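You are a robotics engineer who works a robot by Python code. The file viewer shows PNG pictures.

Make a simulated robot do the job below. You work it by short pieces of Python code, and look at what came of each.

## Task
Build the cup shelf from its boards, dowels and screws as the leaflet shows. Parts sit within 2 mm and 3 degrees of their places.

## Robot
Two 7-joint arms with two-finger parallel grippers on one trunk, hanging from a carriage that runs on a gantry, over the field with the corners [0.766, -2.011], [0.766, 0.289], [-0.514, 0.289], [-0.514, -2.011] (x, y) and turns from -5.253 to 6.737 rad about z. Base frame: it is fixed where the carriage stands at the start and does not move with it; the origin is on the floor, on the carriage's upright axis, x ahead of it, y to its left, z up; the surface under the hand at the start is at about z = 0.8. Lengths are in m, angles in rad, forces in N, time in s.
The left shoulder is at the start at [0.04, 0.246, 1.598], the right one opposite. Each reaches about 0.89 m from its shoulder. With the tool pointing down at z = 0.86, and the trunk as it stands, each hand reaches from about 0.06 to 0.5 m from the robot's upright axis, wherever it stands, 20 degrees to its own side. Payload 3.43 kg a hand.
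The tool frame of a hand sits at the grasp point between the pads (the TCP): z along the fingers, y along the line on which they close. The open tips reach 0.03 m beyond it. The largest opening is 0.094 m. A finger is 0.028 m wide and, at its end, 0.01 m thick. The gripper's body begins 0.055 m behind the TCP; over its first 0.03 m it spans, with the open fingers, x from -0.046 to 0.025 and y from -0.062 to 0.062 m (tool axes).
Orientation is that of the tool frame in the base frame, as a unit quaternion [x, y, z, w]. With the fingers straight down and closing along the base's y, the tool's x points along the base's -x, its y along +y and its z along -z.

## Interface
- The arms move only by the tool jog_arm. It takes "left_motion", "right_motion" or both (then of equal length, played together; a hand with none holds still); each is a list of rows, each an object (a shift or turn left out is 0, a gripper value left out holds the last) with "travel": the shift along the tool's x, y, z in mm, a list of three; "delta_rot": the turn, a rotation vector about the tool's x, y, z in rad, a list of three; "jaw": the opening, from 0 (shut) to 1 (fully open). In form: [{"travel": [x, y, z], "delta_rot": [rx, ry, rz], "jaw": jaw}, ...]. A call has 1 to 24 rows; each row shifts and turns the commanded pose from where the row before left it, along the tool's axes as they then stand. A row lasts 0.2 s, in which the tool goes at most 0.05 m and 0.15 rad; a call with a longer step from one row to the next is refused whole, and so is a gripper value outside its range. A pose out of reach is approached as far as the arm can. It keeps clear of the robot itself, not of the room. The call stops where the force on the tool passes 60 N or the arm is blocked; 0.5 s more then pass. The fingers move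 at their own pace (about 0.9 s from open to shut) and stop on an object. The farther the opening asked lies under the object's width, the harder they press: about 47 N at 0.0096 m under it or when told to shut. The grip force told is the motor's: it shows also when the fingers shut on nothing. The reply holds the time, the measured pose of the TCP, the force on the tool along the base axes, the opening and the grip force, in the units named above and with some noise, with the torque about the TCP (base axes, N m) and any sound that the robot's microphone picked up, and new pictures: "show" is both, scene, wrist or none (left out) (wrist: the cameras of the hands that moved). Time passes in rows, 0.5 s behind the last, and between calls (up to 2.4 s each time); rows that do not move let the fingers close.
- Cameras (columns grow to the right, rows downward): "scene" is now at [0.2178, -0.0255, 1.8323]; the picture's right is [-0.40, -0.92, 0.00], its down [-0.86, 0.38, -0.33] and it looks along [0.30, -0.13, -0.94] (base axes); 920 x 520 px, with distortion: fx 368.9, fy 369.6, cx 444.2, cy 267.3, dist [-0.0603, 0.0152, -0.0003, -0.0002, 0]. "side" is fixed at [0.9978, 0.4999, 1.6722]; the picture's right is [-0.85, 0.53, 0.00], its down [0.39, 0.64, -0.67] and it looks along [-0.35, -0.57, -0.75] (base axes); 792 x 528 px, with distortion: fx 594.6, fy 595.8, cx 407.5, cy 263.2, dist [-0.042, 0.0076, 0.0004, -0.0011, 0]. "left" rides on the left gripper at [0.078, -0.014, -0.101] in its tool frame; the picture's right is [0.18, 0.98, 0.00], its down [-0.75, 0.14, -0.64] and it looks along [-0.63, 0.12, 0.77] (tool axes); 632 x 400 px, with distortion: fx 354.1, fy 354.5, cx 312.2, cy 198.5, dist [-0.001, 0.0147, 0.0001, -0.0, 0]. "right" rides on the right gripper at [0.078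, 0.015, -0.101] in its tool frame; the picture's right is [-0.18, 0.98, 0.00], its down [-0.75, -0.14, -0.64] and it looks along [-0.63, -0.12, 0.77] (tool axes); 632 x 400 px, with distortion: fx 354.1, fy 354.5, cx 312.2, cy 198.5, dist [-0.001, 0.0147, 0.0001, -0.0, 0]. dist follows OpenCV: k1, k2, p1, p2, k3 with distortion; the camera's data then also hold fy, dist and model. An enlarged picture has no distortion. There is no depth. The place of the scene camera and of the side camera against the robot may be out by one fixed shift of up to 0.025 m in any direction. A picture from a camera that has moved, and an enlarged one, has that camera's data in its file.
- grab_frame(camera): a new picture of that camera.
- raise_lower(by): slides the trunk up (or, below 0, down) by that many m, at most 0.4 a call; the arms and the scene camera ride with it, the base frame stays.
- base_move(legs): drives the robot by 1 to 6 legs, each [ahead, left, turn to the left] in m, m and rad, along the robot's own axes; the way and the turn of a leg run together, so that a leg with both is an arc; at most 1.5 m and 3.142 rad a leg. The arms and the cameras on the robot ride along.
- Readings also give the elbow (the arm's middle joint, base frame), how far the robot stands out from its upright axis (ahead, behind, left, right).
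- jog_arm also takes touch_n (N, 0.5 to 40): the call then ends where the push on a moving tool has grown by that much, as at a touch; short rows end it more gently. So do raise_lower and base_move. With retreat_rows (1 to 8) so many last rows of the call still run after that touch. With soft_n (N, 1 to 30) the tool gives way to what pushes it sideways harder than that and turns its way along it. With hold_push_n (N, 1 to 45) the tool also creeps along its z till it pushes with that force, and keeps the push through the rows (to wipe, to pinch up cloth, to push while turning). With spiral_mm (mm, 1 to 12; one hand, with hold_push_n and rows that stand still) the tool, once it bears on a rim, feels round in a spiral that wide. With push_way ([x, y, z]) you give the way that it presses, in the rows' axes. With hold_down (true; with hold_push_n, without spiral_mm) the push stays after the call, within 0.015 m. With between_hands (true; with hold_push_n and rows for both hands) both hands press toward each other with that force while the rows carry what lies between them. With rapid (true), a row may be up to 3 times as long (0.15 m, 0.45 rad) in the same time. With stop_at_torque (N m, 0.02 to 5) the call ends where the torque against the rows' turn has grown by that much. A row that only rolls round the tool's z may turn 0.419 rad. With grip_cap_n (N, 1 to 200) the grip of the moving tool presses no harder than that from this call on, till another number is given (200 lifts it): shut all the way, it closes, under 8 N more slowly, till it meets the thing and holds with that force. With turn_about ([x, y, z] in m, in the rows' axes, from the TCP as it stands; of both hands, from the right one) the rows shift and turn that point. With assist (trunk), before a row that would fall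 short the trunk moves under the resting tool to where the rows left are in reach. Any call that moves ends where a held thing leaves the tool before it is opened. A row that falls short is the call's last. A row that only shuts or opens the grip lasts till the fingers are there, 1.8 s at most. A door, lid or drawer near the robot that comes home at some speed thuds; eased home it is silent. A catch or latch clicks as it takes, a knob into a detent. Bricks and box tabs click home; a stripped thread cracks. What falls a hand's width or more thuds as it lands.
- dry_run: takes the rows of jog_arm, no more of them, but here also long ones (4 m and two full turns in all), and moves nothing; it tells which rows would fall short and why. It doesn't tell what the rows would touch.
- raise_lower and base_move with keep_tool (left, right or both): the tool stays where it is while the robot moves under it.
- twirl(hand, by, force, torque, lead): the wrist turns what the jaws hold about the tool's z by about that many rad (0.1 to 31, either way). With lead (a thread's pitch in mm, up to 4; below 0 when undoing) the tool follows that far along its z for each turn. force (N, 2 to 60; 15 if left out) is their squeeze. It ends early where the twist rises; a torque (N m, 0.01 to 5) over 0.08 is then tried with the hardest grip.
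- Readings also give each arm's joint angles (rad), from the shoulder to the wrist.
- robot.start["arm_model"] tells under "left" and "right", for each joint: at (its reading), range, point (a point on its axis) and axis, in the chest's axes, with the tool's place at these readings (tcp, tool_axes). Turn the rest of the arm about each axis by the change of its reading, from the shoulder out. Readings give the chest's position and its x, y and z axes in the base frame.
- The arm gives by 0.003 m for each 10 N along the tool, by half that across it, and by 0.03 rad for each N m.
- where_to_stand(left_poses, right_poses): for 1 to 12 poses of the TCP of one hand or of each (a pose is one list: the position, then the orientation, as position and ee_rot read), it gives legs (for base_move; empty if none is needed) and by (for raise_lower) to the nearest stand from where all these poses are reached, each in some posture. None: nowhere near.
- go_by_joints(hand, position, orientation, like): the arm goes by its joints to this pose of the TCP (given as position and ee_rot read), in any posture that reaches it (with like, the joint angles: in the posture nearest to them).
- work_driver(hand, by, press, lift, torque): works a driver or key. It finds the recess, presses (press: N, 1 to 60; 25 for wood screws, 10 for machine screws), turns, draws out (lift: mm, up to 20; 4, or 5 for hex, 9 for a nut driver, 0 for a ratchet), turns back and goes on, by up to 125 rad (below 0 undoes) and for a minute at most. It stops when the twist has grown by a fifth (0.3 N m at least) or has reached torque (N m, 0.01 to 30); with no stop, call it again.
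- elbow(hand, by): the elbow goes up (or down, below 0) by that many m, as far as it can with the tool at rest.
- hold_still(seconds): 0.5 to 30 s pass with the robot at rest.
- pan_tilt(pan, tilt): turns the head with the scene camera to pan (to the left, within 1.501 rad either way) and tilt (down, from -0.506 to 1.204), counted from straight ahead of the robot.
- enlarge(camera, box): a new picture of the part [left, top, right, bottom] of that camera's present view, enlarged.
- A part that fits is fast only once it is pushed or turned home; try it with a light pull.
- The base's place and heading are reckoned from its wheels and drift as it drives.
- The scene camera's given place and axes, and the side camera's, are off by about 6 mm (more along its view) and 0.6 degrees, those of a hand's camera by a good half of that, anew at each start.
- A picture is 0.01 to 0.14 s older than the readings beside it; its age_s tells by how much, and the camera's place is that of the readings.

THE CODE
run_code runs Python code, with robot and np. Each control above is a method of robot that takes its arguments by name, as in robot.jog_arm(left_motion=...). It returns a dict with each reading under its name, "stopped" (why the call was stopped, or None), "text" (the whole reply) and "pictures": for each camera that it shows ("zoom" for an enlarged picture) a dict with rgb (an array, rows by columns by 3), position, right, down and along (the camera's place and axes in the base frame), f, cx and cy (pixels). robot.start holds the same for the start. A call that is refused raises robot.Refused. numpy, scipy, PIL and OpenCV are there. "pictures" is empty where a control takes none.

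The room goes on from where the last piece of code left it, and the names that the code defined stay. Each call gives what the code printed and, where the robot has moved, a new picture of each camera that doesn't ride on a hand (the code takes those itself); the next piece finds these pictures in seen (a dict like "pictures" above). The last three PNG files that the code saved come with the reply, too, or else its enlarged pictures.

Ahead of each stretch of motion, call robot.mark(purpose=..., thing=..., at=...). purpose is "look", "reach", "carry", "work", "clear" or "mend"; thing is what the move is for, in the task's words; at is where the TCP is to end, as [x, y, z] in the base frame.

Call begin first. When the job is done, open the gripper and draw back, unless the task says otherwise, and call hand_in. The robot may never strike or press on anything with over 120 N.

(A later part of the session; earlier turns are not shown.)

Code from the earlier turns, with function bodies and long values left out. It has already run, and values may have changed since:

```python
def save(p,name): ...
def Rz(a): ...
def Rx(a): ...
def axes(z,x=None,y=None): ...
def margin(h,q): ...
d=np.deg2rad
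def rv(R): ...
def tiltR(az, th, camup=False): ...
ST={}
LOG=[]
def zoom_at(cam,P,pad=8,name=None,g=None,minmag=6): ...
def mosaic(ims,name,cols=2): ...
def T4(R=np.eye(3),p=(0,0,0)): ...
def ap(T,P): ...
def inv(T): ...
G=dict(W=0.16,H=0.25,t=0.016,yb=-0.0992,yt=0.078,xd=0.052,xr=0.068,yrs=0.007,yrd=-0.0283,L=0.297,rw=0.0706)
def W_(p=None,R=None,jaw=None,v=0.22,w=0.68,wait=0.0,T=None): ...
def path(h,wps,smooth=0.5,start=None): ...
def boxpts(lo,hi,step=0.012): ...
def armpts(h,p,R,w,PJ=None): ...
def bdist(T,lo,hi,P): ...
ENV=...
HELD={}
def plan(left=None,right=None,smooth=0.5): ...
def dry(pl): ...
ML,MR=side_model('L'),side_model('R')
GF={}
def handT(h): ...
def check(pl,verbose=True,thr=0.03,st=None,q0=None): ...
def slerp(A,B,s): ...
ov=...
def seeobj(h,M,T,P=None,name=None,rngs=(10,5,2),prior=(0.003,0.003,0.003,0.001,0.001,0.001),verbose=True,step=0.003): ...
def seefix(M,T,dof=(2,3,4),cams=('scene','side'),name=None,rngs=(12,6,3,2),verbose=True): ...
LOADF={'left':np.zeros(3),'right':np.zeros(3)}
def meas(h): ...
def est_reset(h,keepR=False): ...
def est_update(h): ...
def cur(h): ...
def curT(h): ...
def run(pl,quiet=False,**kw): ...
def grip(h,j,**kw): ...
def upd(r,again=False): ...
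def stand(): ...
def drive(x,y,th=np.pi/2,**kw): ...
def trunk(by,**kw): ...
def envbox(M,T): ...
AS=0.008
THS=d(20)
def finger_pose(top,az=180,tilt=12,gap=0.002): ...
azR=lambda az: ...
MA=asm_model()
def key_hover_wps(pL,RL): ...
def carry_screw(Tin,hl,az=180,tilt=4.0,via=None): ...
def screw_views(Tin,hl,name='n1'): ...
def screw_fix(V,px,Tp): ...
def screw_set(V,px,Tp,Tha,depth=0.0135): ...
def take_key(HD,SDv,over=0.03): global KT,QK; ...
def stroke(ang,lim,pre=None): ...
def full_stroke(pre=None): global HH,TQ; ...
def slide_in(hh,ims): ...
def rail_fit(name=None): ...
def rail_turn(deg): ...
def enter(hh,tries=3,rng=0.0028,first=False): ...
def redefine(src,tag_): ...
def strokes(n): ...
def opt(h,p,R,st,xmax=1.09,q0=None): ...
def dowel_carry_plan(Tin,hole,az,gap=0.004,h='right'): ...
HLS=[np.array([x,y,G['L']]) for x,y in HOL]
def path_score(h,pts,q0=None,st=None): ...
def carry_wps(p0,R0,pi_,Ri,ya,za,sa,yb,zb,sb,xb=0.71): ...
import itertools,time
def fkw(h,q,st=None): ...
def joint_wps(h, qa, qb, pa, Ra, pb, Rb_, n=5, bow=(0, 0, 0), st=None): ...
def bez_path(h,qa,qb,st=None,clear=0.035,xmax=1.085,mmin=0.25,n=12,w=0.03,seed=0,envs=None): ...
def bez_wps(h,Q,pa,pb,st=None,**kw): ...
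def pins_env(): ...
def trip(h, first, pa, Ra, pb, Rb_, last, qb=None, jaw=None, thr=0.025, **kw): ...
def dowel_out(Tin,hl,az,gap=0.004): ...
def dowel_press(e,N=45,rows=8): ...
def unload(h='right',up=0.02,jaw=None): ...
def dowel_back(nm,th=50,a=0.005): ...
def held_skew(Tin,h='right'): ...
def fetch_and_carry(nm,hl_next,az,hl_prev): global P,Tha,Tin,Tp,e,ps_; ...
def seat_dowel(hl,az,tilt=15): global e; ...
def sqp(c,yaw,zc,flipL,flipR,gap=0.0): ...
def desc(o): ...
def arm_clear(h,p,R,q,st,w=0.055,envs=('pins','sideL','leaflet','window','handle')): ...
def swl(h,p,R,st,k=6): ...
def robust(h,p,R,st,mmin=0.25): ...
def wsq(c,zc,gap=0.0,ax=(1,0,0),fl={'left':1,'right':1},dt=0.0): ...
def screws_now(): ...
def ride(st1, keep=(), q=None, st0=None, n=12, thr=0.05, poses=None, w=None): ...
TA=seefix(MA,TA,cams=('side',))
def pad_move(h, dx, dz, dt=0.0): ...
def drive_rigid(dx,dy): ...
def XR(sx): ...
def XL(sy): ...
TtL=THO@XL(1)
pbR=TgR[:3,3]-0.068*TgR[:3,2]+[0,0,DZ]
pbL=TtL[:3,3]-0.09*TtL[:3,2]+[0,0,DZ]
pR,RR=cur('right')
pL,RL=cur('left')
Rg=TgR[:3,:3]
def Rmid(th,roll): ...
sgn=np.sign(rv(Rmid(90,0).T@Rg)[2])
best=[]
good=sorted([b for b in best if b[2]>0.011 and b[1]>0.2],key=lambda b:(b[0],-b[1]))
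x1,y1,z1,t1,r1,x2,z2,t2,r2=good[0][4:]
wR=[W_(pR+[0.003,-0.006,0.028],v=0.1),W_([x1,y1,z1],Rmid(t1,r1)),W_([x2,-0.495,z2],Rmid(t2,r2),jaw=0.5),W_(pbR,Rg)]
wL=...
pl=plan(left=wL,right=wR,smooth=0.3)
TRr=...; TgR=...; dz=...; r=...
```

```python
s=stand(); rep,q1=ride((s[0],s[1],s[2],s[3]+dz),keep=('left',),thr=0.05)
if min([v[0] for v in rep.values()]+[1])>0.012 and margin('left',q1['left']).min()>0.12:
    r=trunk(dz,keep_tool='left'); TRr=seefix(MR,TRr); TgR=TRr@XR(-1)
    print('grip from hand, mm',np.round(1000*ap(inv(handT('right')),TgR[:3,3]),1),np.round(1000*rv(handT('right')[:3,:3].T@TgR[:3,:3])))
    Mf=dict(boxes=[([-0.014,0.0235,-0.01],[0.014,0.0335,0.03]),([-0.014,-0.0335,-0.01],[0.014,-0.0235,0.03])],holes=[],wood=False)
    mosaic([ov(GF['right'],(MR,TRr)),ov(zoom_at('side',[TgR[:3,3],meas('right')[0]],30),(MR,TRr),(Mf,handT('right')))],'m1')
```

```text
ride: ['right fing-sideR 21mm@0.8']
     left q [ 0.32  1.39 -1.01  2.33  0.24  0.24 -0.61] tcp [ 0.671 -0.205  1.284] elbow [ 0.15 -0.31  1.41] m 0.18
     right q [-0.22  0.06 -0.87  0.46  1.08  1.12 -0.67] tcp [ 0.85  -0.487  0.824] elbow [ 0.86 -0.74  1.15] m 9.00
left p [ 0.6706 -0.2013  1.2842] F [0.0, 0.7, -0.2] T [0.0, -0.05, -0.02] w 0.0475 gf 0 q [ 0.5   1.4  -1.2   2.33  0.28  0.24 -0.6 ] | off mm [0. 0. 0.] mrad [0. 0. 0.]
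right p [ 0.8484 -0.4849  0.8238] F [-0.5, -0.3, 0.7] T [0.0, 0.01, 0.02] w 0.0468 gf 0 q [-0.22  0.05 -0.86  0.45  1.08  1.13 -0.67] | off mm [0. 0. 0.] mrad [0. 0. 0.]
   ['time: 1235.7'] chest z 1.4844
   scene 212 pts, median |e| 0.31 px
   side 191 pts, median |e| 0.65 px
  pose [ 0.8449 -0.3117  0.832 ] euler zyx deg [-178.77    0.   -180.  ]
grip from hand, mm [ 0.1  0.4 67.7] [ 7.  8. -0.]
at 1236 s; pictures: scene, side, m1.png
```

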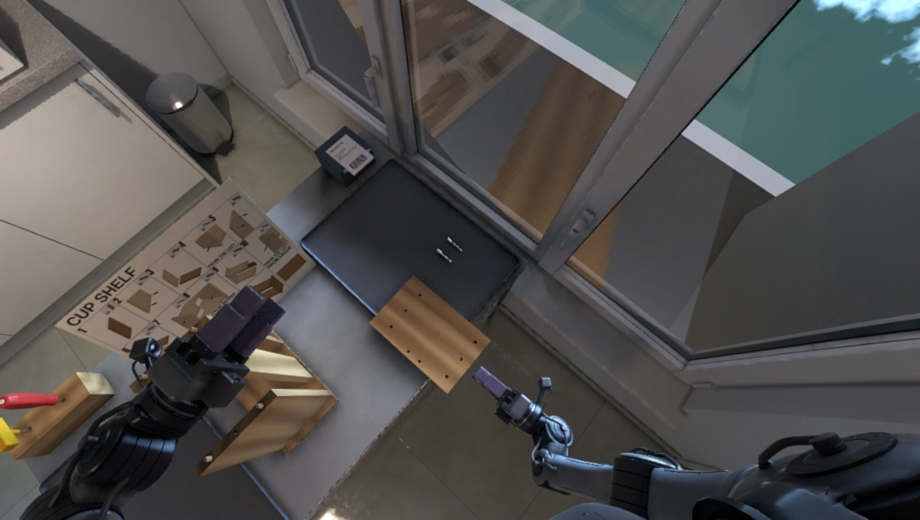

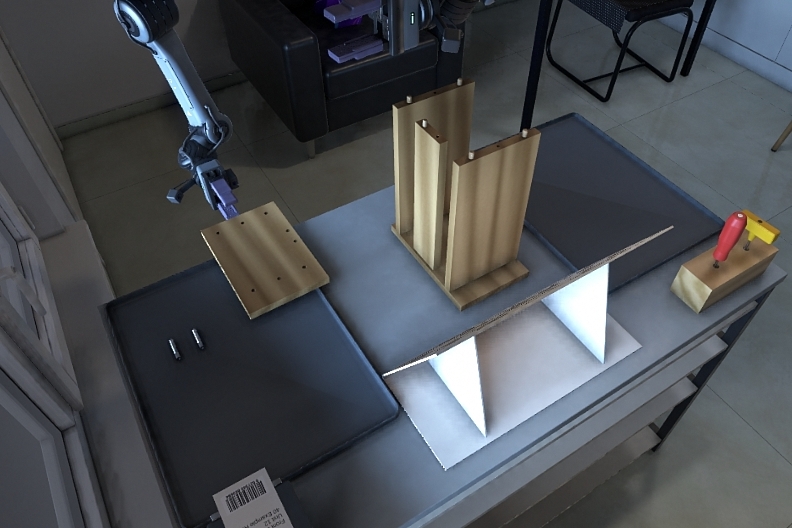

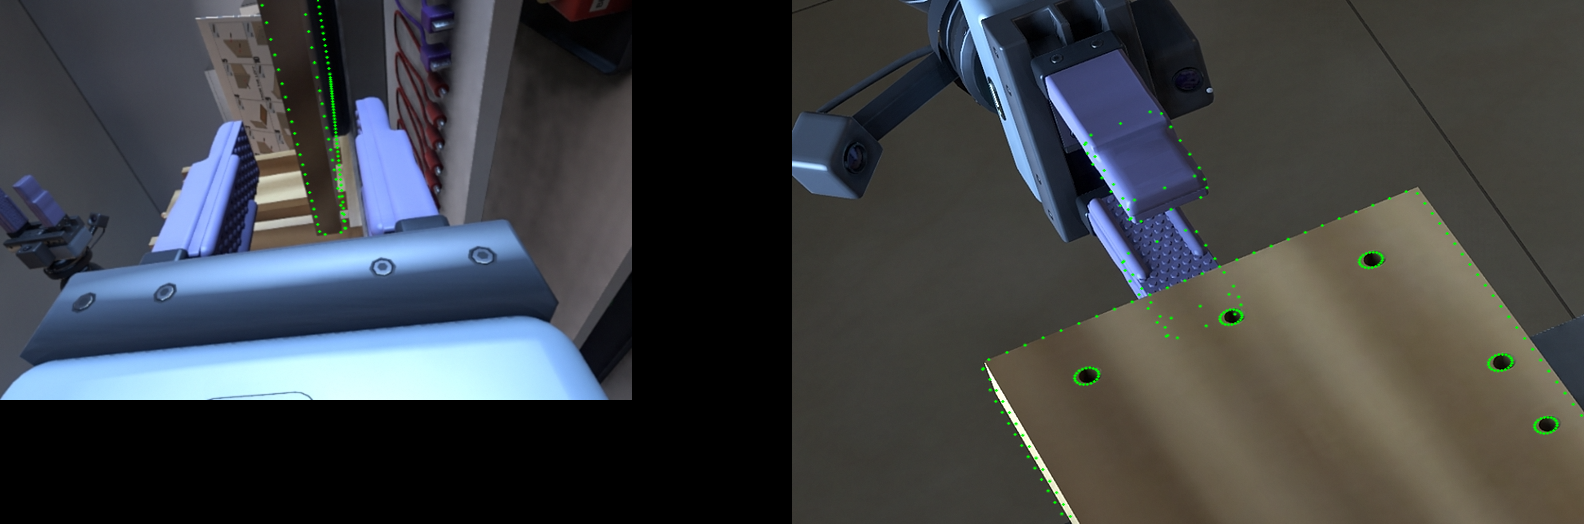

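```python
p0,R0=cur('right'); t=p0+(TgR[:3,3]-0.002*TgR[:3,2]-0.5*(meas('right')[0]+handT('right')[:3,3]))
pl=plan(right=[W_(t,TgR[:3,:3],v=0.09),W_(jaw=0.0,wait=0.6)],smooth=0.2); r=dry(pl)
if 'every row' in r['text']:
    r=run(pl,grip_cap_n=200); TRr=seefix(MR,TRr,dof=range(6)); XH=inv(curT('right'))@TRr; print(np.round(inv(XH),4))
    THO=T4(Rz(d(5)),[0.815,-0.18,1.215]); ENV.pop('sideR',None); HELD['right']=ap(XH,boxpts(*MR['boxes'][0]))
    Te=THO@inv(XH); T0=curT('right'); print(Te)
    def roll_wps(sg,pitch=25):
        out=[W_(T0[:3,3]+[0,-0.003,0.03],v=0.08)]
        for s_,z,y,pt in ((0.08,0.93,-0.41,4),(0.3,1.04,-0.375,0.7*pitch),(0.5,1.11,-0.35,pitch),(0.72,1.17,-0.32,0.7*pitch),(0.9,1.205,-0.295,0.2*pitch)):
            x=T0[0,3]+(Te[0,3]-T0[0,3])*s_; out.append(W_([x,y,z],Rx(-d(pt))@Rz(d(4*s_))@T0[:3,:3]@Rz(sg*np.pi*s_)))
        return out+[W_(Te[:3,3],Te[:3,:3])]
    for sg in (1,-1):
        pl=plan(right=roll_wps(sg),smooth=0.35); print(sg); check(pl,thr=0.05)
```

```text
dry: every row is in reach
right p [ 0.8485 -0.4204  0.8246] F [1.2, -0.2, 3.5] T [-0.05, 0.05, -0.07] w 0.0204 gf 47 q [-0.11  0.   -0.9   0.41  1.01  1.05 -0.71] | off mm [ 1.7 -0.9  1.2] mrad [-0.  1. -1.]
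   ['time: 1237.3'] chest z 1.4844
   scene 214 pts, median |e| 0.31 px
   side 153 pts, median |e| 0.37 px
  pose [ 0.8451 -0.3116  0.8321] euler zyx deg [-178.91   -0.09 -179.97]
[[-1.     -0.0016  0.0024  0.0003]
 [ 0.0024  0.0005  1.     -0.1079]
 [-0.0016  1.     -0.0005  0.0087]
 [ 0.      0.      0.      1.    ]]
[[-0.9964 -0.0016 -0.0848  0.8247]
 [-0.0848  0.0004  0.9964 -0.2874]
 [-0.0016  1.     -0.0005  1.2237]
 [ 0.      0.      0.      1.    ]]
1
right 28 rows, margin 0.16 (j4@19), short 0.000, q [-0.1   0.59 -1.    2.3   0.59 -0.26  1.65] elbow [ 1.03 -0.77  1.19]
  near: ['right held-rimR 5mm@0', 'right held-rimRl 5mm@0', 'right held-s1 7mm@0', 'right fing-table 12mm@0', 'right held-trayR 17mm@0', 'right fing-rimR 20mm@0', 'right held-table 21mm@0', 'right fing-trayR 22mm@0', 'L/R fing-held 41mm@27', 'right fing-s1 42mm@0', 'right elbow-window 49mm@14']
-1
right 28 rows, margin 0.04 (j7@15), short 0.253, q [ 0.92  0.46 -2.13  1.4   1.33 -0.14 -2.97] elbow [ 1.1  -0.52  1.28]
  near: ['right elbow-window -5mm@15', 'right upper-window 2mm@15', 'right held-rimR 5mm@0', 'right held-rimRl 5mm@0', 'right held-s1 7mm@0', 'right fore-window 10mm@15', 'right fing-table 12mm@0', 'right held-trayR 17mm@0', 'right fing-rimR 20mm@0', 'right held-table 21mm@0', 'right fing-trayR 22mm@0', 'L/R fing-held 41mm@27', 'right fing-s1 42mm@0']
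at 1237 s; pictures: scene, side, 3603_zoom.png, 3605_zoom.png
```

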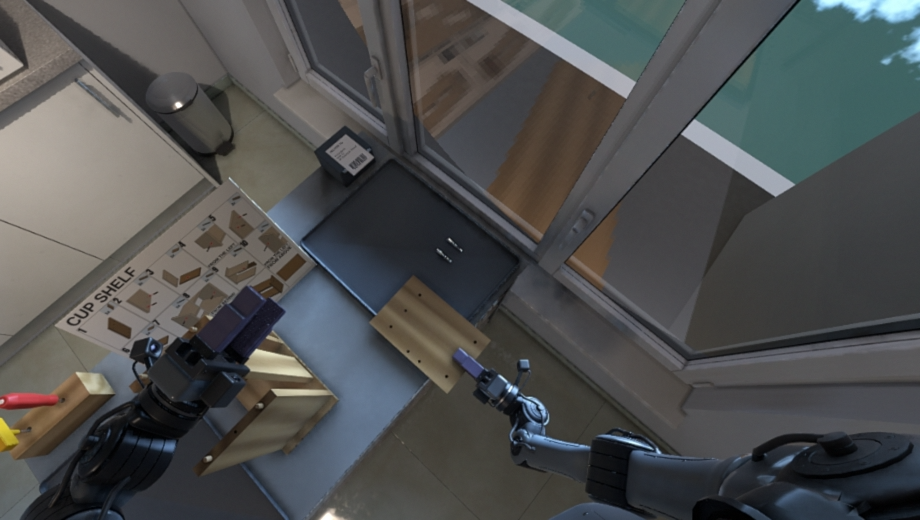

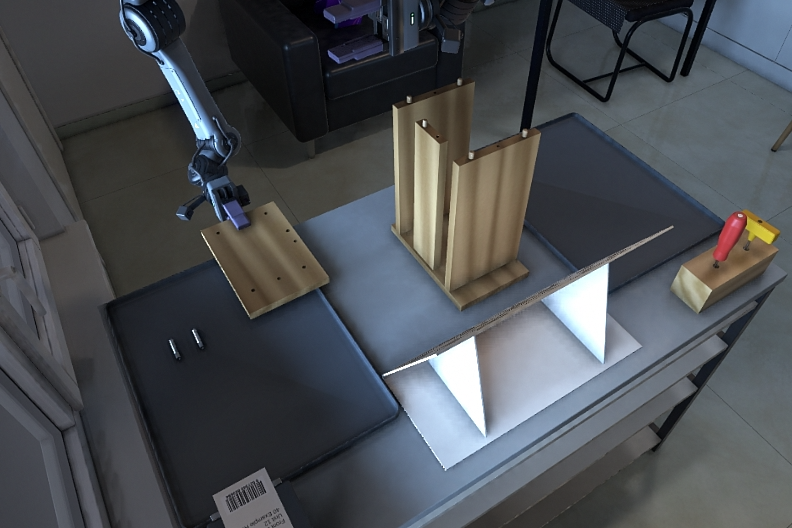

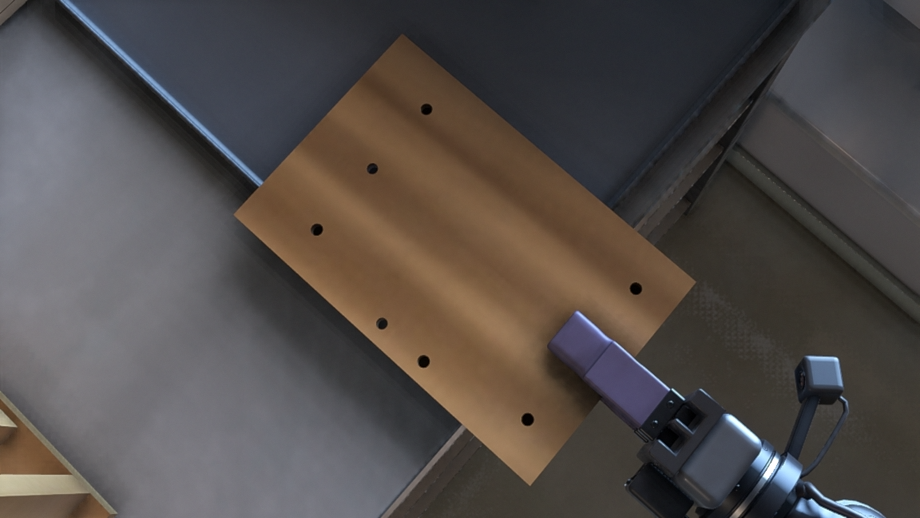

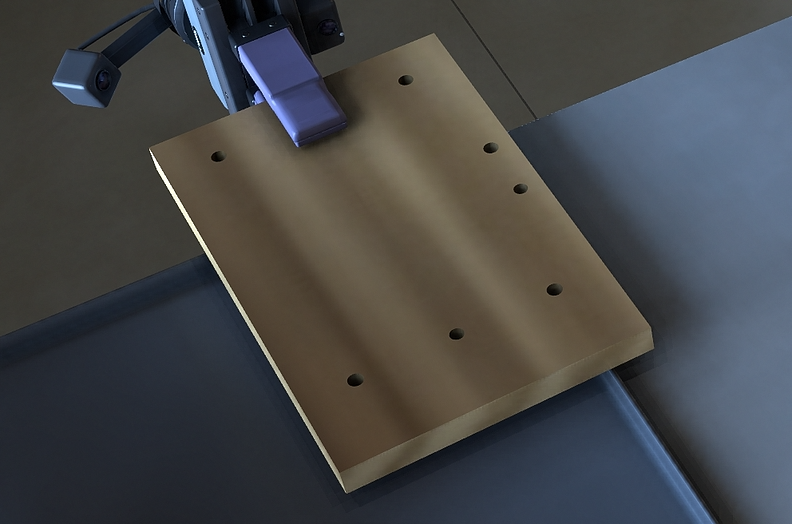

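```python
def roll_wps(sg,pitch=30):
    out=[W_(T0[:3,3]+[0,-0.003,0.03],v=0.08)]
    for s_,z,y,pt in ((0.08,0.93,-0.40,4),(0.3,1.03,-0.345,0.7*pitch),(0.5,1.09,-0.305,pitch),(0.72,1.15,-0.285,0.7*pitch),(0.9,1.20,-0.28,0.2*pitch)):
        x=T0[0,3]+(Te[0,3]-T0[0,3])*s_; out.append(W_([x,y,z],Rx(-d(pt))@Rz(d(4*s_))@T0[:3,:3]@Rz(sg*np.pi*s_)))
    return out+[W_(Te[:3,3],Te[:3,:3])]
pl=plan(right=roll_wps(1),smooth=0.35); rep=check(pl,thr=0.06); r=dry(pl)
if 'every row' in r['text'] and all(v[0]>0.03 for v in rep.values() if v[1]>1):
    robot.mark(purpose='carry',thing='right side board, turned over',at=[float(v) for v in Te[:3,3]]); LOADF['right']=np.array([0,0,-4.6]); r=run(pl)
    Tb=seefix(MR,handT('right')@XH,dof=range(6),name='m1',rngs=(20,10,5,2)); print(np.round(inv(Tb)@handT('right'),4))
```

```text
right 29 rows, margin 0.21 (j4@28), short 0.000, q [-0.2   0.53 -0.88  2.31  0.48 -0.24  1.62] elbow [ 1.   -0.79  1.18]
  near: ['right held-rimR 5mm@0', 'right held-rimRl 5mm@0', 'right held-s1 7mm@0', 'right fing-table 12mm@0', 'right held-trayR 17mm@0', 'right fing-rimR 20mm@0', 'right held-table 21mm@0', 'right fing-trayR 22mm@0', 'L/R fing-held 41mm@28', 'right fing-s1 42mm@0', 'right fing-rimRl 50mm@0', 'right elbow-window 57mm@10']
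dry: every row is in reach
right p [ 0.8261 -0.2881  1.2242] F [0.3, -0.4, -4.2] T [-0.48, -0.06, 0.02] w 0.0204 gf 47 q [-0.15  0.58 -0.94  2.31  0.53 -0.25  1.65] | off mm [ 1.5 -0.6  0.4] mrad [ 1.  2. -0.]
   ['time: 1244.6'] chest z 1.4817
   scene 69 pts, median |e| 0.22 px
   side 214 pts, median |e| 0.20 px
  pose [ 0.817  -0.1796  1.2148] euler zyx deg [ 5.76  0.05 -0.45]
[[-0.9999 -0.0013  0.0148 -0.0023]
 [ 0.0148 -0.0085  0.9999 -0.1089]
 [-0.0012  1.      0.0086  0.0081]
 [ 0.      0.      0.      1.    ]]
at 1245 s; pictures: scene, side, m1.png
```

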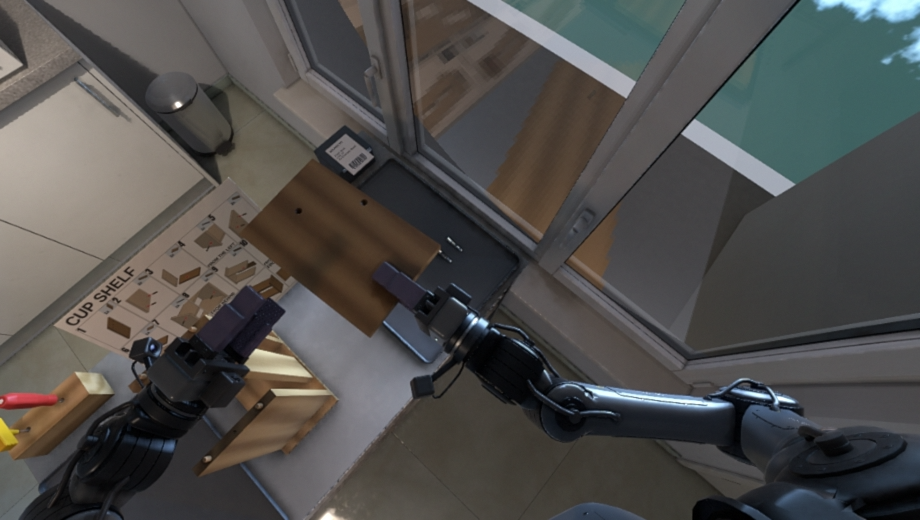

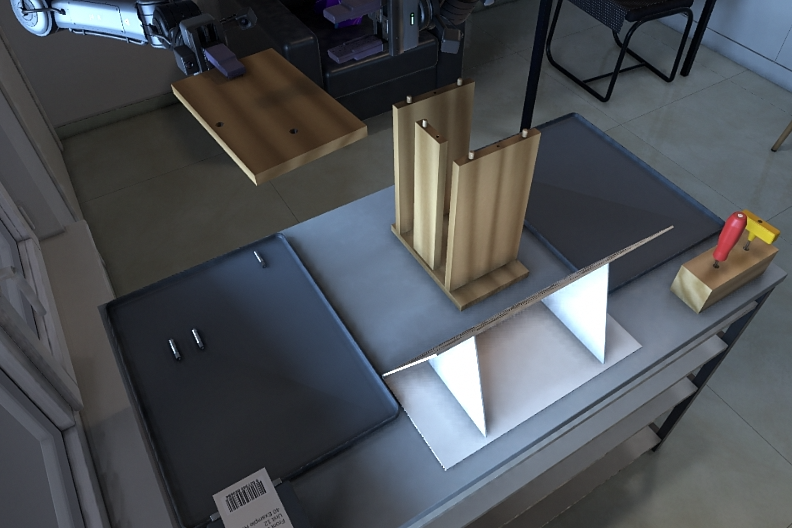

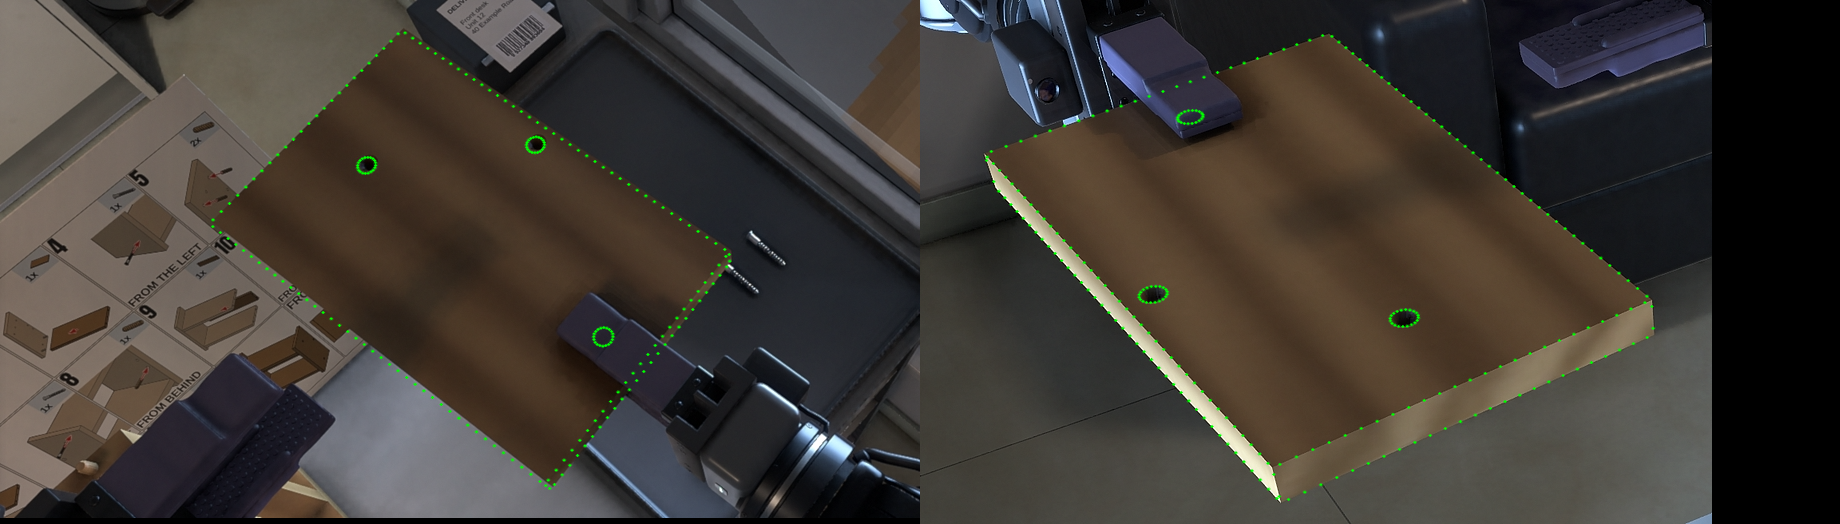

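```python
TtL=Tb@XL(1); pL,RL=cur('left'); ENV['sideR']=envbox(MR,Tb); HELD.pop('right')
pl=plan(left=[W_(TtL[:3,3]-0.088*TtL[:3,2]+[0,0,0.012],TtL[:3,:3],v=0.12),W_(TtL[:3,3]-0.07*TtL[:3,2],v=0.08),W_(TtL[:3,3],v=0.1)],smooth=0.2); rep=check(pl,thr=0.05); r=dry(pl)
if 'every row' in r['text'] and all(v[0]>0.009 for k,v in rep.items()):
    robot.mark(purpose='reach',thing='right side board, by its front edge',at=[float(v) for v in TtL[:3,3]]); r=run(pl)
    Tb=seefix(MR,Tb,dof=range(6)); Ta,pics=seeobj('left',MR,Tb,rngs=(10,5,2),name='m1')
    print('left in board frame',np.round(1000*ap(inv(Tb),meas('left')[0]),1),'by its camera',np.round(1000*(inv(Ta)@handT('left'))[:3,3],1),np.round(1000*rv((inv(Tb)@handT('left'))[:3,:3]@XL(1)[:3,:3].T)))
```

```text
left 8 rows, margin 0.22 (j4@0), short 0.000, q [ 0.52  1.01 -1.18  2.08  0.15  0.14 -0.7 ] elbow [ 0.23 -0.27  1.31]
  near: ['left fing-sideR 16mm@4', 'left body-sideR 25mm@7', 'left wrist-pins 38mm@7', 'left body-pins 39mm@3', 'left w5-pins 45mm@7', 'left cam-pins 47mm@4']
dry: every row is in reach
left p [ 0.7692 -0.1861  1.2222] F [0.1, 0.0, 0.5] T [0.0, -0.01, 0.0] w 0.0475 gf 0 q [ 0.53  1.   -1.22  2.07  0.18  0.14 -0.7 ] | off mm [ 1.9 -1.5 -0.7] mrad [-3. -8. -4.]
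   ['time: 1246.8'] chest z 1.4817
   scene 68 pts, median |e| 0.36 px
   side 204 pts, median |e| 0.15 px
  pose [ 0.817  -0.1793  1.2141] euler zyx deg [ 5.74 -0.12 -0.58]
   left 34 pts, median |e| 0.04 px
   left 41 pts, median |e| 0.06 px
  pose [ 0.8164 -0.1794  1.2145] euler zyx deg [ 5.66 -0.11 -0.47]
left in board frame [-48.2  -2.    8.2] by its camera [-48.6  -1.4   8.3] [-0. -5. -4.]
at 1247 s; pictures: scene, side, m1.png
```

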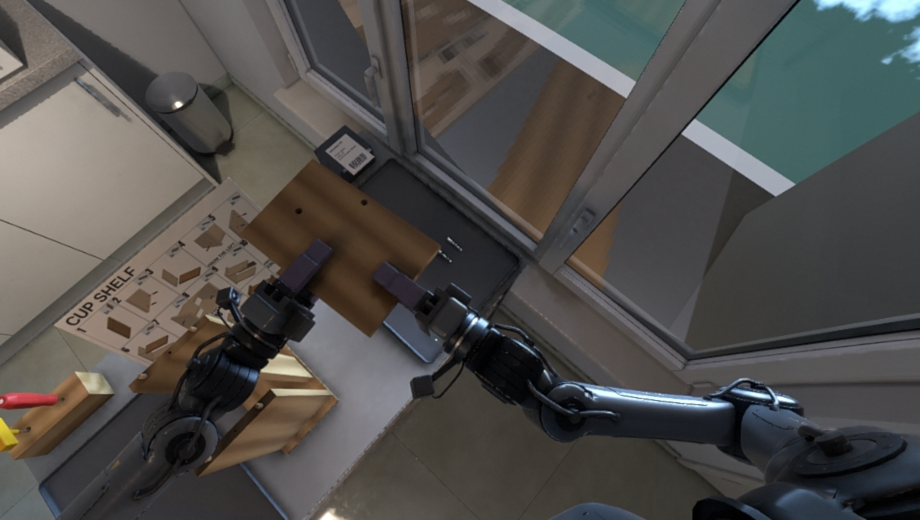

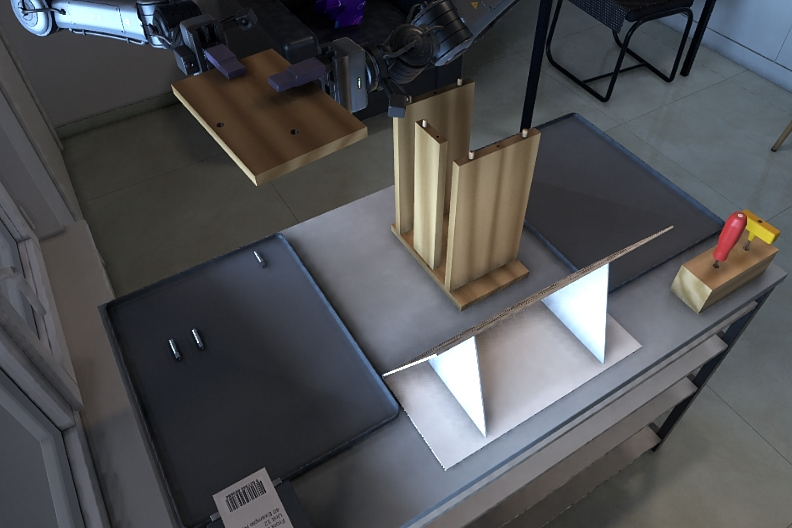

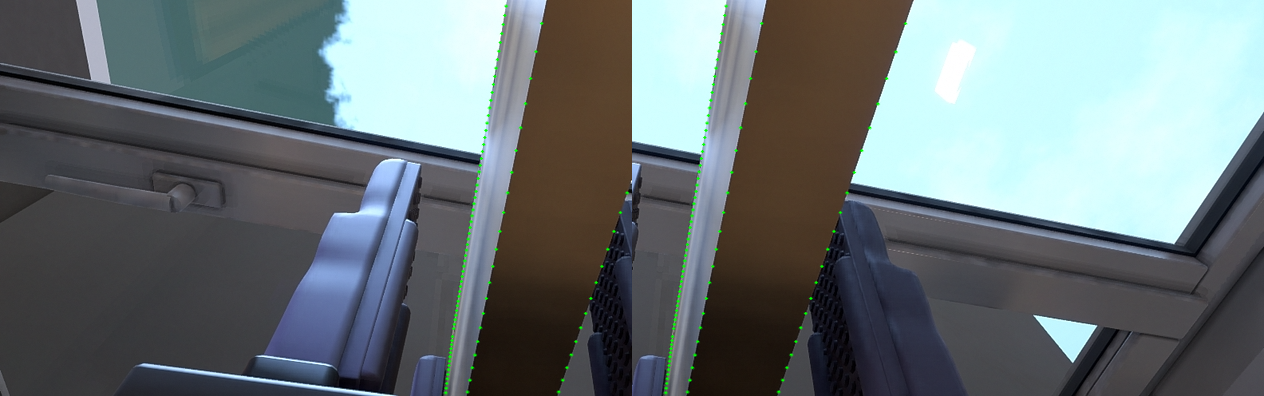

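```python
r=grip('left',0,grip_cap_n=200)
if 0.018<ST['left_grip_width']<0.022:
    pR,RR=cur('right'); robot.mark(purpose='clear',thing='right side board',at=[float(v) for v in pR-0.07*RR[:,2]]); LOADF['right']=np.zeros(3); LOADF['left']=np.array([0,0,-4.6])
    pl=plan(right=[W_(jaw=0.5,wait=0.55),W_(pR-0.07*RR[:,2]+[0.01,0,-0.003],v=0.14)],smooth=0.15); check(pl,thr=0.02); r=dry(pl)
    if 'every row' in r['text']:
        r=run(pl); print(ST['left_wrist_force'],ST['left_wrist_torque']); est_update('left')
        Tb=seefix(MR,Tb,dof=range(6)); XH=inv(handT('left'))@Tb; print(np.round(inv(XH),4))
```

```text
left p [ 0.7683 -0.1862  1.2209] F [-0.7, 0.4, 1.2] T [-0.04, 0.05, 0.02] w 0.0204 gf 47 q [ 0.53  1.01 -1.22  2.08  0.18  0.14 -0.7 ] | off mm [ 0.  -0.7 -1.8] mrad [-2. -4. -1.]
   ['time: 1247.7'] chest z 1.4817
right 6 rows, margin 0.08 (j4@5), short 0.000, q [-0.36  0.73 -0.91  2.44  0.58 -0.11  1.62] elbow [ 1.04 -0.85  1.22]
  near: ['right fing-sideR 12mm@0']
dry: every row is in reach
right p [ 0.8405 -0.3575  1.22  ] F [0.6, -0.1, 0.5] T [-0.05, 0.0, -0.01] w 0.0470 gf 0 q [-0.33  0.76 -0.95  2.44  0.61 -0.1   1.64] | off mm [-1.3  0.3 -1. ] mrad [4. 3. 4.]
   ['time: 1250.0'] chest z 1.4812
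[-0.6, 1.0, 0.2] [0.0, 0.24, -0.04]
   scene 92 pts, median |e| 0.34 px
   side 222 pts, median |e| 0.13 px
  pose [ 0.8173 -0.1798  1.2126] euler zyx deg [ 5.73  0.11 -0.74]
[[ 0.0024 -0.0021  1.     -0.05  ]
 [ 1.      0.0005 -0.0024 -0.0014]
 [-0.0005  1.      0.0021  0.0074]
 [ 0.      0.      0.      1.    ]]
at 1250 s; pictures: scene, side, 3638_zoom.png, 3640_zoom.png
```

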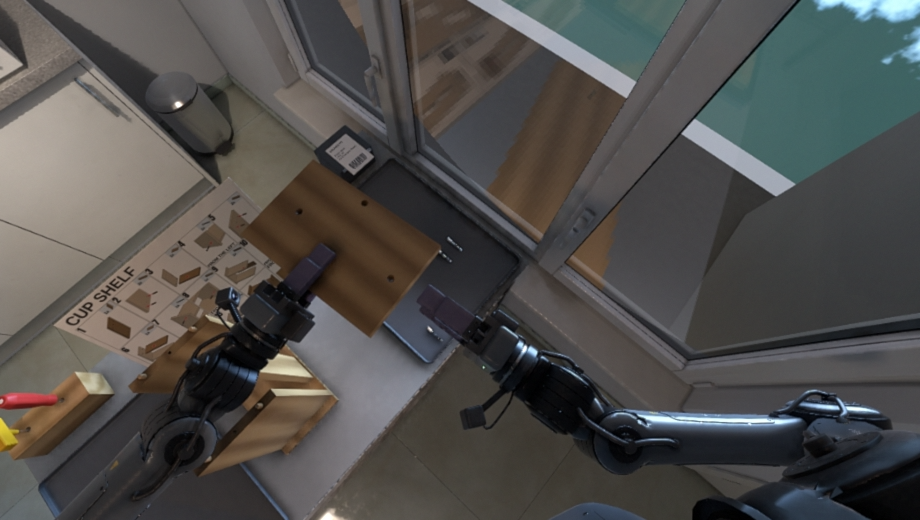

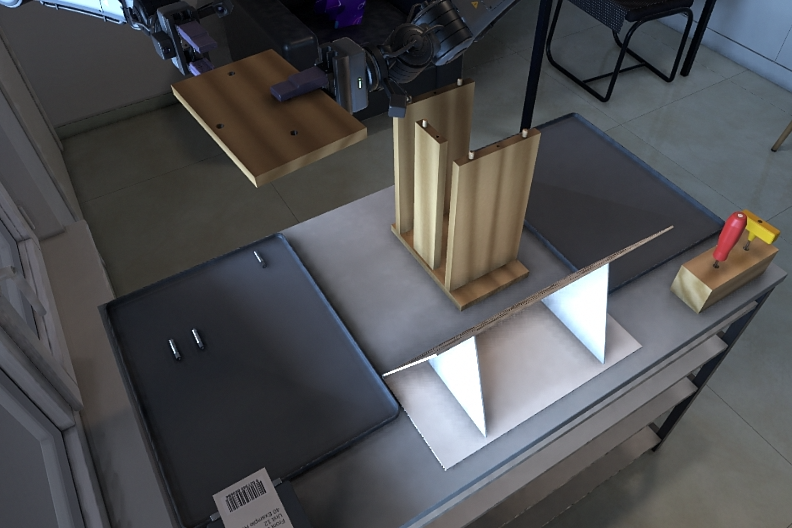

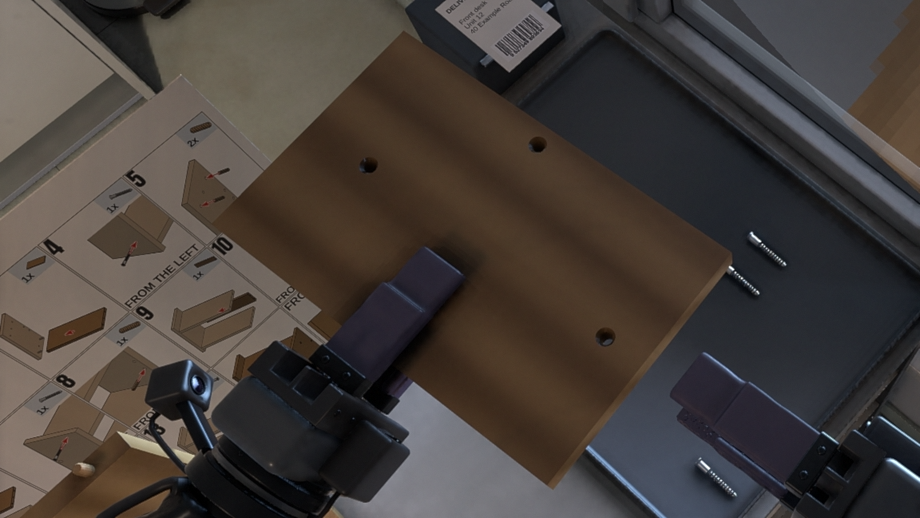

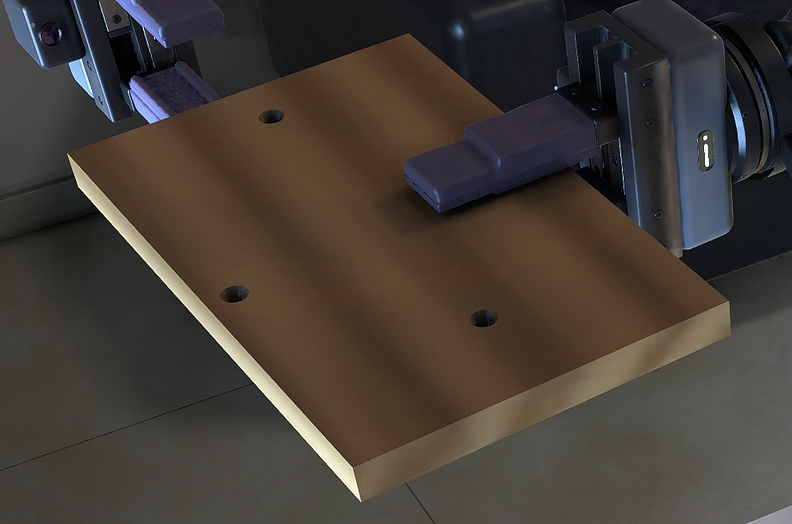

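```python
print(LOG[-1]['text'][:1500]); print(np.rad2deg(THS),AS)
```

```text
time: 1250.0
left_position: [0.7677, -0.1858, 1.2213]
left_ee_rot: [0.472, 0.526, 0.52, 0.479]
left_wrist_force: [-0.6, 1.0, 0.2]
left_wrist_torque: [0.0, 0.24, -0.04]
left_grip_width: 0.0204
left_grip_force: 46.4
left_joint angles: [0.534, 1.009, -1.218, 2.077, 0.178, 0.136, -0.7]
left_elbow: [0.235, -0.2674, 1.3135]
right_position: [0.8409, -0.3588, 1.2191]
right_ee_rot: [-0.03, 0.705, 0.708, -0.032]
right_wrist_force: [0.6, -0.1, 0.5]
right_wrist_torque: [-0.05, 0.0, -0.01]
right_grip_width: 0.047
right_grip_force: 0.1
right_joint angles: [-0.33, 0.764, -0.953, 2.435, 0.614, -0.103, 1.639]
right_elbow: [1.0482, -0.8436, 1.2304]
right joints allow a turn about the tool's z of: [1.396, -4.538]
trunk travel left (down, up): [-0.636, 0.145]
robot x, y, heading: [0.6416, -0.6259, 1.142]
stands out: [0.483, 0.097, 0.593, 0.542]
chest position: [0.6389, -0.625, 1.4812]
chest axes: [[0.421, 0.9071, -0.0002], [-0.9071, 0.421, 0.0001], [0.0002, 0.0001, 1.0]]
head pan, tilt: [-0.414, 1.237]
20.0 0.008
at 1250 s; pictures: none, as the robot has not moved
```

```python
r=upd(robot.hold_still(seconds=0.5)); print([l for l in r['text'].split('\n') if 'force' in l or 'torque' in l])
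Tt=seefix(MA,TA,cams=('side',)); print(1000*(Tt[:3,3]-TA[:3,3]))
save(zoom_at('side',[ap(TA,HLS[0]),ap(TA,HLS[3]),meas('left')[0],ap(TA,HLS[1])+[0,0,0.15]],10)['rgb'],'c3.png')
```

```text
['left_wrist_force: [0.0, -0.4, -0.2]', 'left_mean force: [-0.19, -0.04, 0.04]', 'left_wrist_torque: [-0.04, 0.22, 0.02]', 'left_grip_force: 46.8', 'right_wrist_force: [-0.3, 0.3, 0.5]', 'right_mean force: [-0.25, 0.42, -0.07]', 'right_wrist_torque: [0.01, 0.02, 0.0]', 'right_grip_force: 0.0']
   side 606 pts, median |e| 0.24 px
  pose [ 0.5031 -0.1341  0.8165] euler zyx deg [0.1 0.  0. ]
[0.0083 0.0274 0.    ]
at 1251 s; pictures: scene, side, c3.png
```

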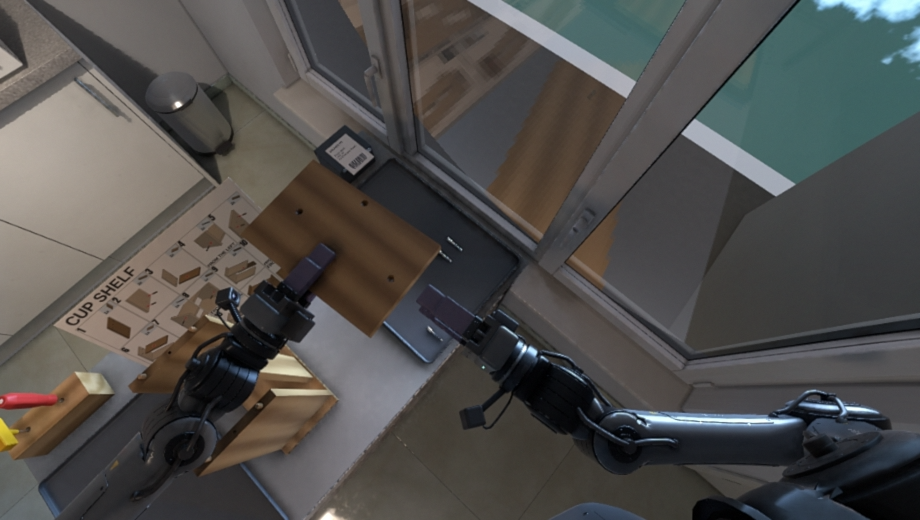

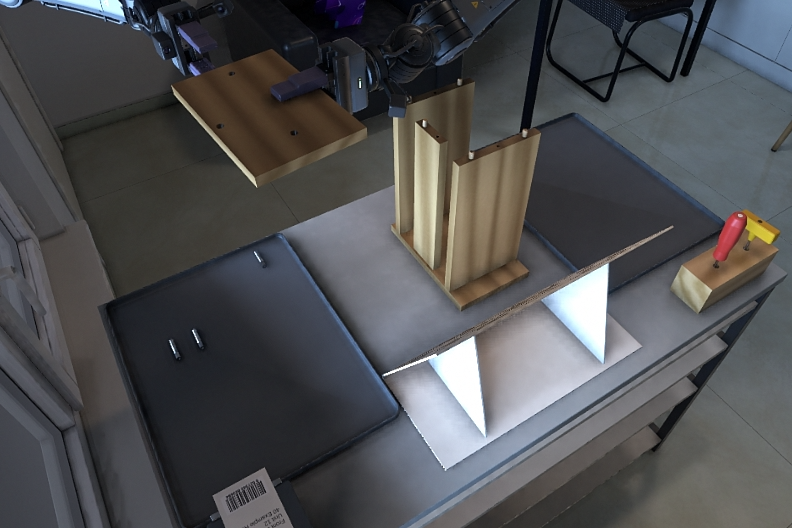

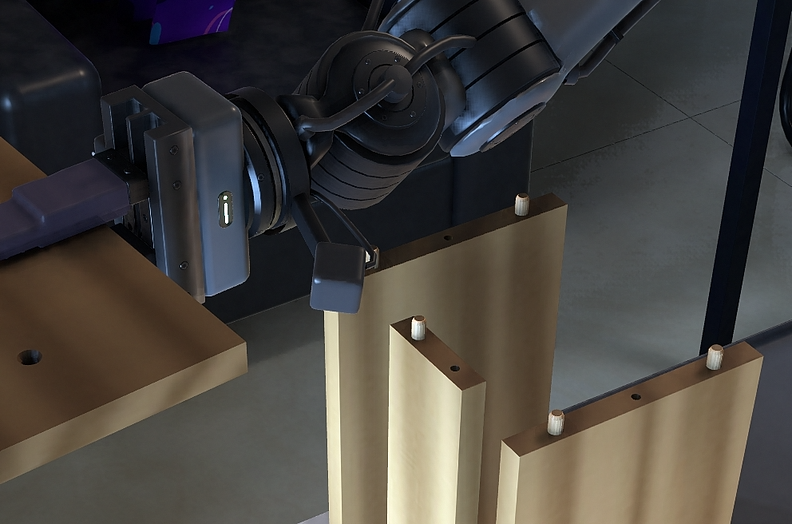

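```python
LOADF['left']=np.zeros(3); est_reset('left'); est_reset('right'); ENV.pop('sideR',None); HELD['left']=ap(XH,boxpts(*MR['boxes'][0]))
S3=(0.55,-0.53,np.pi/2,stand()[3]); rep,q1=ride(S3,thr=0.06)
TP=lambda g: TA@T4(np.eye(3),[-0.0005,0.0004,G['L']+g])
Tl=TP(0.014)@inv(XH); print(desc(opt('left',Tl[:3,3],Tl[:3,:3],S3)))
for az,p in ((160,[0.665,-0.24,1.115]),(150,[0.66,-0.26,1.115]),(170,[0.67,-0.20,1.115])):
    Rr_=axes([np.cos(d(az)),np.sin(d(az)),0],x=[-np.sin(d(az)),np.cos(d(az)),0]); print(az,desc(opt('right',p,Rr_,S3)),'camera',np.round(np.array(p)+Rr_@[0.078,0.015,-0.101],3))
for y in (-0.233,-0.16,-0.056):
    for az in (150,200,240,270): print(y,az,desc(opt('right',*finger_pose([0.545,y,1.135],az,12),S3)))
```

```text
ride: ['left body-pins 32mm@0.5', 'left wrist-pins 35mm@0.0', 'left w5-pins 41mm@0.0', 'left cam-pins 43mm@0.2', 'left body-rail 44mm@0.5', 'left wrist-shA 48mm@0.0', 'left wrist-rail 49mm@0.1', 'left body-shB 49mm@1.0', 'left body-shA 50mm@0.2', 'left flange-pins 52mm@0.2', 'left w5-shA 53mm@0.0', 'left fore-pins 54mm@0.0', 'left cam-shB 55mm@0.7', 'left cam-rail 58mm@0.2', 'right fing-pins 58mm@1.0', 'right body-pins 58mm@1.0']
     left q [ 0.53  1.01 -1.22  2.08  0.18  0.14 -0.7 ] tcp [ 0.483 -0.079  1.22 ] elbow [ 0.03 -0.38  1.31] m 9.00
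     right q [-0.33  0.76 -0.95  2.43  0.61 -0.1   1.64] tcp [ 0.621 -0.204  1.22 ] elbow [ 1.01 -0.56  1.23] m 9.00
(0.8, [0.4, 0.9, -0.9, 1.7, -0.6, 0.8, -1.1], [0.06, -0.39, 1.27])
160 (0.49, [-0.5, 0.5, -0.0, 2.0, -0.9, 0.4, 1.7], [0.97, -0.61, 1.21]) camera [ 0.733 -0.348  1.13 ]
150 (0.42, [-0.7, 0.2, 0.1, 2.1, -1.0, 0.3, 1.6], [0.88, -0.67, 1.2]) camera [ 0.708 -0.378  1.13 ]
170 (0.63, [-0.2, 0.8, -0.3, 1.9, -0.8, 0.6, 1.9], [1.03, -0.51, 1.23]) camera [ 0.756 -0.294  1.13 ]
-0.233 150 (0.24, [1.7, 0.2, -1.9, 2.3, -1.2, -0.3, 2.5], [0.85, -0.15, 1.51])
-0.233 200 (0.33, [1.6, 0.3, -1.8, 2.2, -1.1, -0.1, 1.5], [0.87, -0.16, 1.5])
-0.233 240 (0.42, [1.8, 0.2, -1.9, 2.1, -1.0, 0.2, 0.8], [0.84, -0.16, 1.53])
-0.233 270 (0.49, [1.9, 0.1, -2.1, 2.0, -1.0, 0.3, 0.3], [0.8, -0.16, 1.58])
-0.16 150 (0.42, [1.8, 0.3, -2.0, 2.1, -1.0, -0.1, 2.3], [0.85, -0.16, 1.55])
-0.16 200 (0.52, [1.8, 0.3, -2.0, 2.0, -0.9, 0.1, 1.3], [0.86, -0.16, 1.55])
-0.16 240 (0.5, [1.8, 0.2, -2.1, 1.9, -1.0, 0.3, 0.6], [0.83, -0.16, 1.56])
-0.16 270 (0.46, [1.9, 0.1, -2.1, 1.8, -1.0, 0.4, 0.1], [0.8, -0.16, 1.57])
-0.056 150 (0.51, [1.8, 0.2, -2.1, 1.8, -0.9, 0.1, 2.0], [0.85, -0.16, 1.55])
-0.056 200 (0.51, [1.8, 0.2, -2.1, 1.6, -0.9, 0.3, 1.1], [0.84, -0.16, 1.54])
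-0.056 240 (0.43, [1.8, 0.1, -2.1, 1.5, -1.0, 0.5, 0.3], [0.8, -0.16, 1.54])
-0.056 270 (0.38, [1.8, -0.0, -2.2, 1.4, -1.0, 0.6, -0.2], [0.76, -0.16, 1.55])
at 1251 s; pictures: none, as the robot has not moved
```

```python
robot.mark(purpose='carry',thing='right side board onto the dowels',at=[float(v) for v in Tl[:3,3]])
r=drive(S3[0],S3[1])
if not r['stopped']:
    Tb=seefix(MR,handT('left')@XH,dof=range(6)); XH=inv(curT('left'))@Tb; print(np.round(inv(XH),4))
    Tl=TP(0.015)@inv(XH); pL,RL=cur('left'); pR,RR=cur('right'); az=165; Rview=axes([np.cos(d(az)),np.sin(d(az)),0],x=[-np.sin(d(az)),np.cos(d(az)),0]); pview=np.array([0.668,-0.215,1.096])
    pl=plan(left=[W_(wait=0.3),W_(Tl[:3,3]+[0,0,0.045],Tl[:3,:3],w=0.5),W_(Tl[:3,3]+[0,0,0.008],v=0.08),W_(Tl[:3,3],v=0.03)],right=[W_([0.675,-0.215,1.19],slerp(RR,Rview,0.45)),W_(pview,Rview,v=0.15)],smooth=0.3)
    ENV.pop('pins'); rep=check(pl,thr=0.035); r=dry(pl)
```

```text
left p [ 0.484  -0.0731  1.2209] F [-0.2, 0.1, 0.3] T [-0.12, 0.18, -0.02] w 0.0204 gf 47 q [ 0.54  1.01 -1.22  2.08  0.17  0.13 -0.7 ] | off mm [0. 0. 0.] mrad [0. 0. 0.]
right p [ 0.6219 -0.1993  1.2203] F [0.4, 0.5, 0.3] T [0.03, 0.01, 0.01] w 0.0470 gf 0 q [-0.33  0.76 -0.95  2.43  0.61 -0.1   1.64] | off mm [0. 0. 0.] mrad [0. 0. 0.]
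   ['time: 1252.4'] chest z 1.4818
   stand [ 0.5475 -0.5264  1.5662  1.4818]
   scene 175 pts, median |e| 0.17 px
   side 210 pts, median |e| 0.15 px
  pose [ 0.5257 -0.0474  1.2129] euler zyx deg [30.49  0.53 -0.78]
[[ 0.0015 -0.0031  1.     -0.049 ]
 [ 1.      0.0003 -0.0015 -0.0011]
 [-0.0003  1.      0.0031  0.0075]
 [ 0.      0.      0.      1.    ]]
left 13 rows, margin 0.44 (j4@0), short 0.000, q [ 0.61  0.98 -1.3   1.76 -0.21  0.8  -0.88] elbow [ 0.04 -0.35  1.31]
right 13 rows, margin 0.08 (j4@0), short 0.000, q [-0.04  1.04 -0.86  1.93 -0.15  0.64  2.04] elbow [ 1.07 -0.48  1.29]
  near: ['left held-shA 15mm@12', 'left held-shB 15mm@12', 'left held-rail 15mm@12', 'L/R held-fing 25mm@4', 'right elbow-window 32mm@3']
dry: every row is in reach
at 1252 s; pictures: scene, side, 3654_zoom.png, 3656_zoom.png
```

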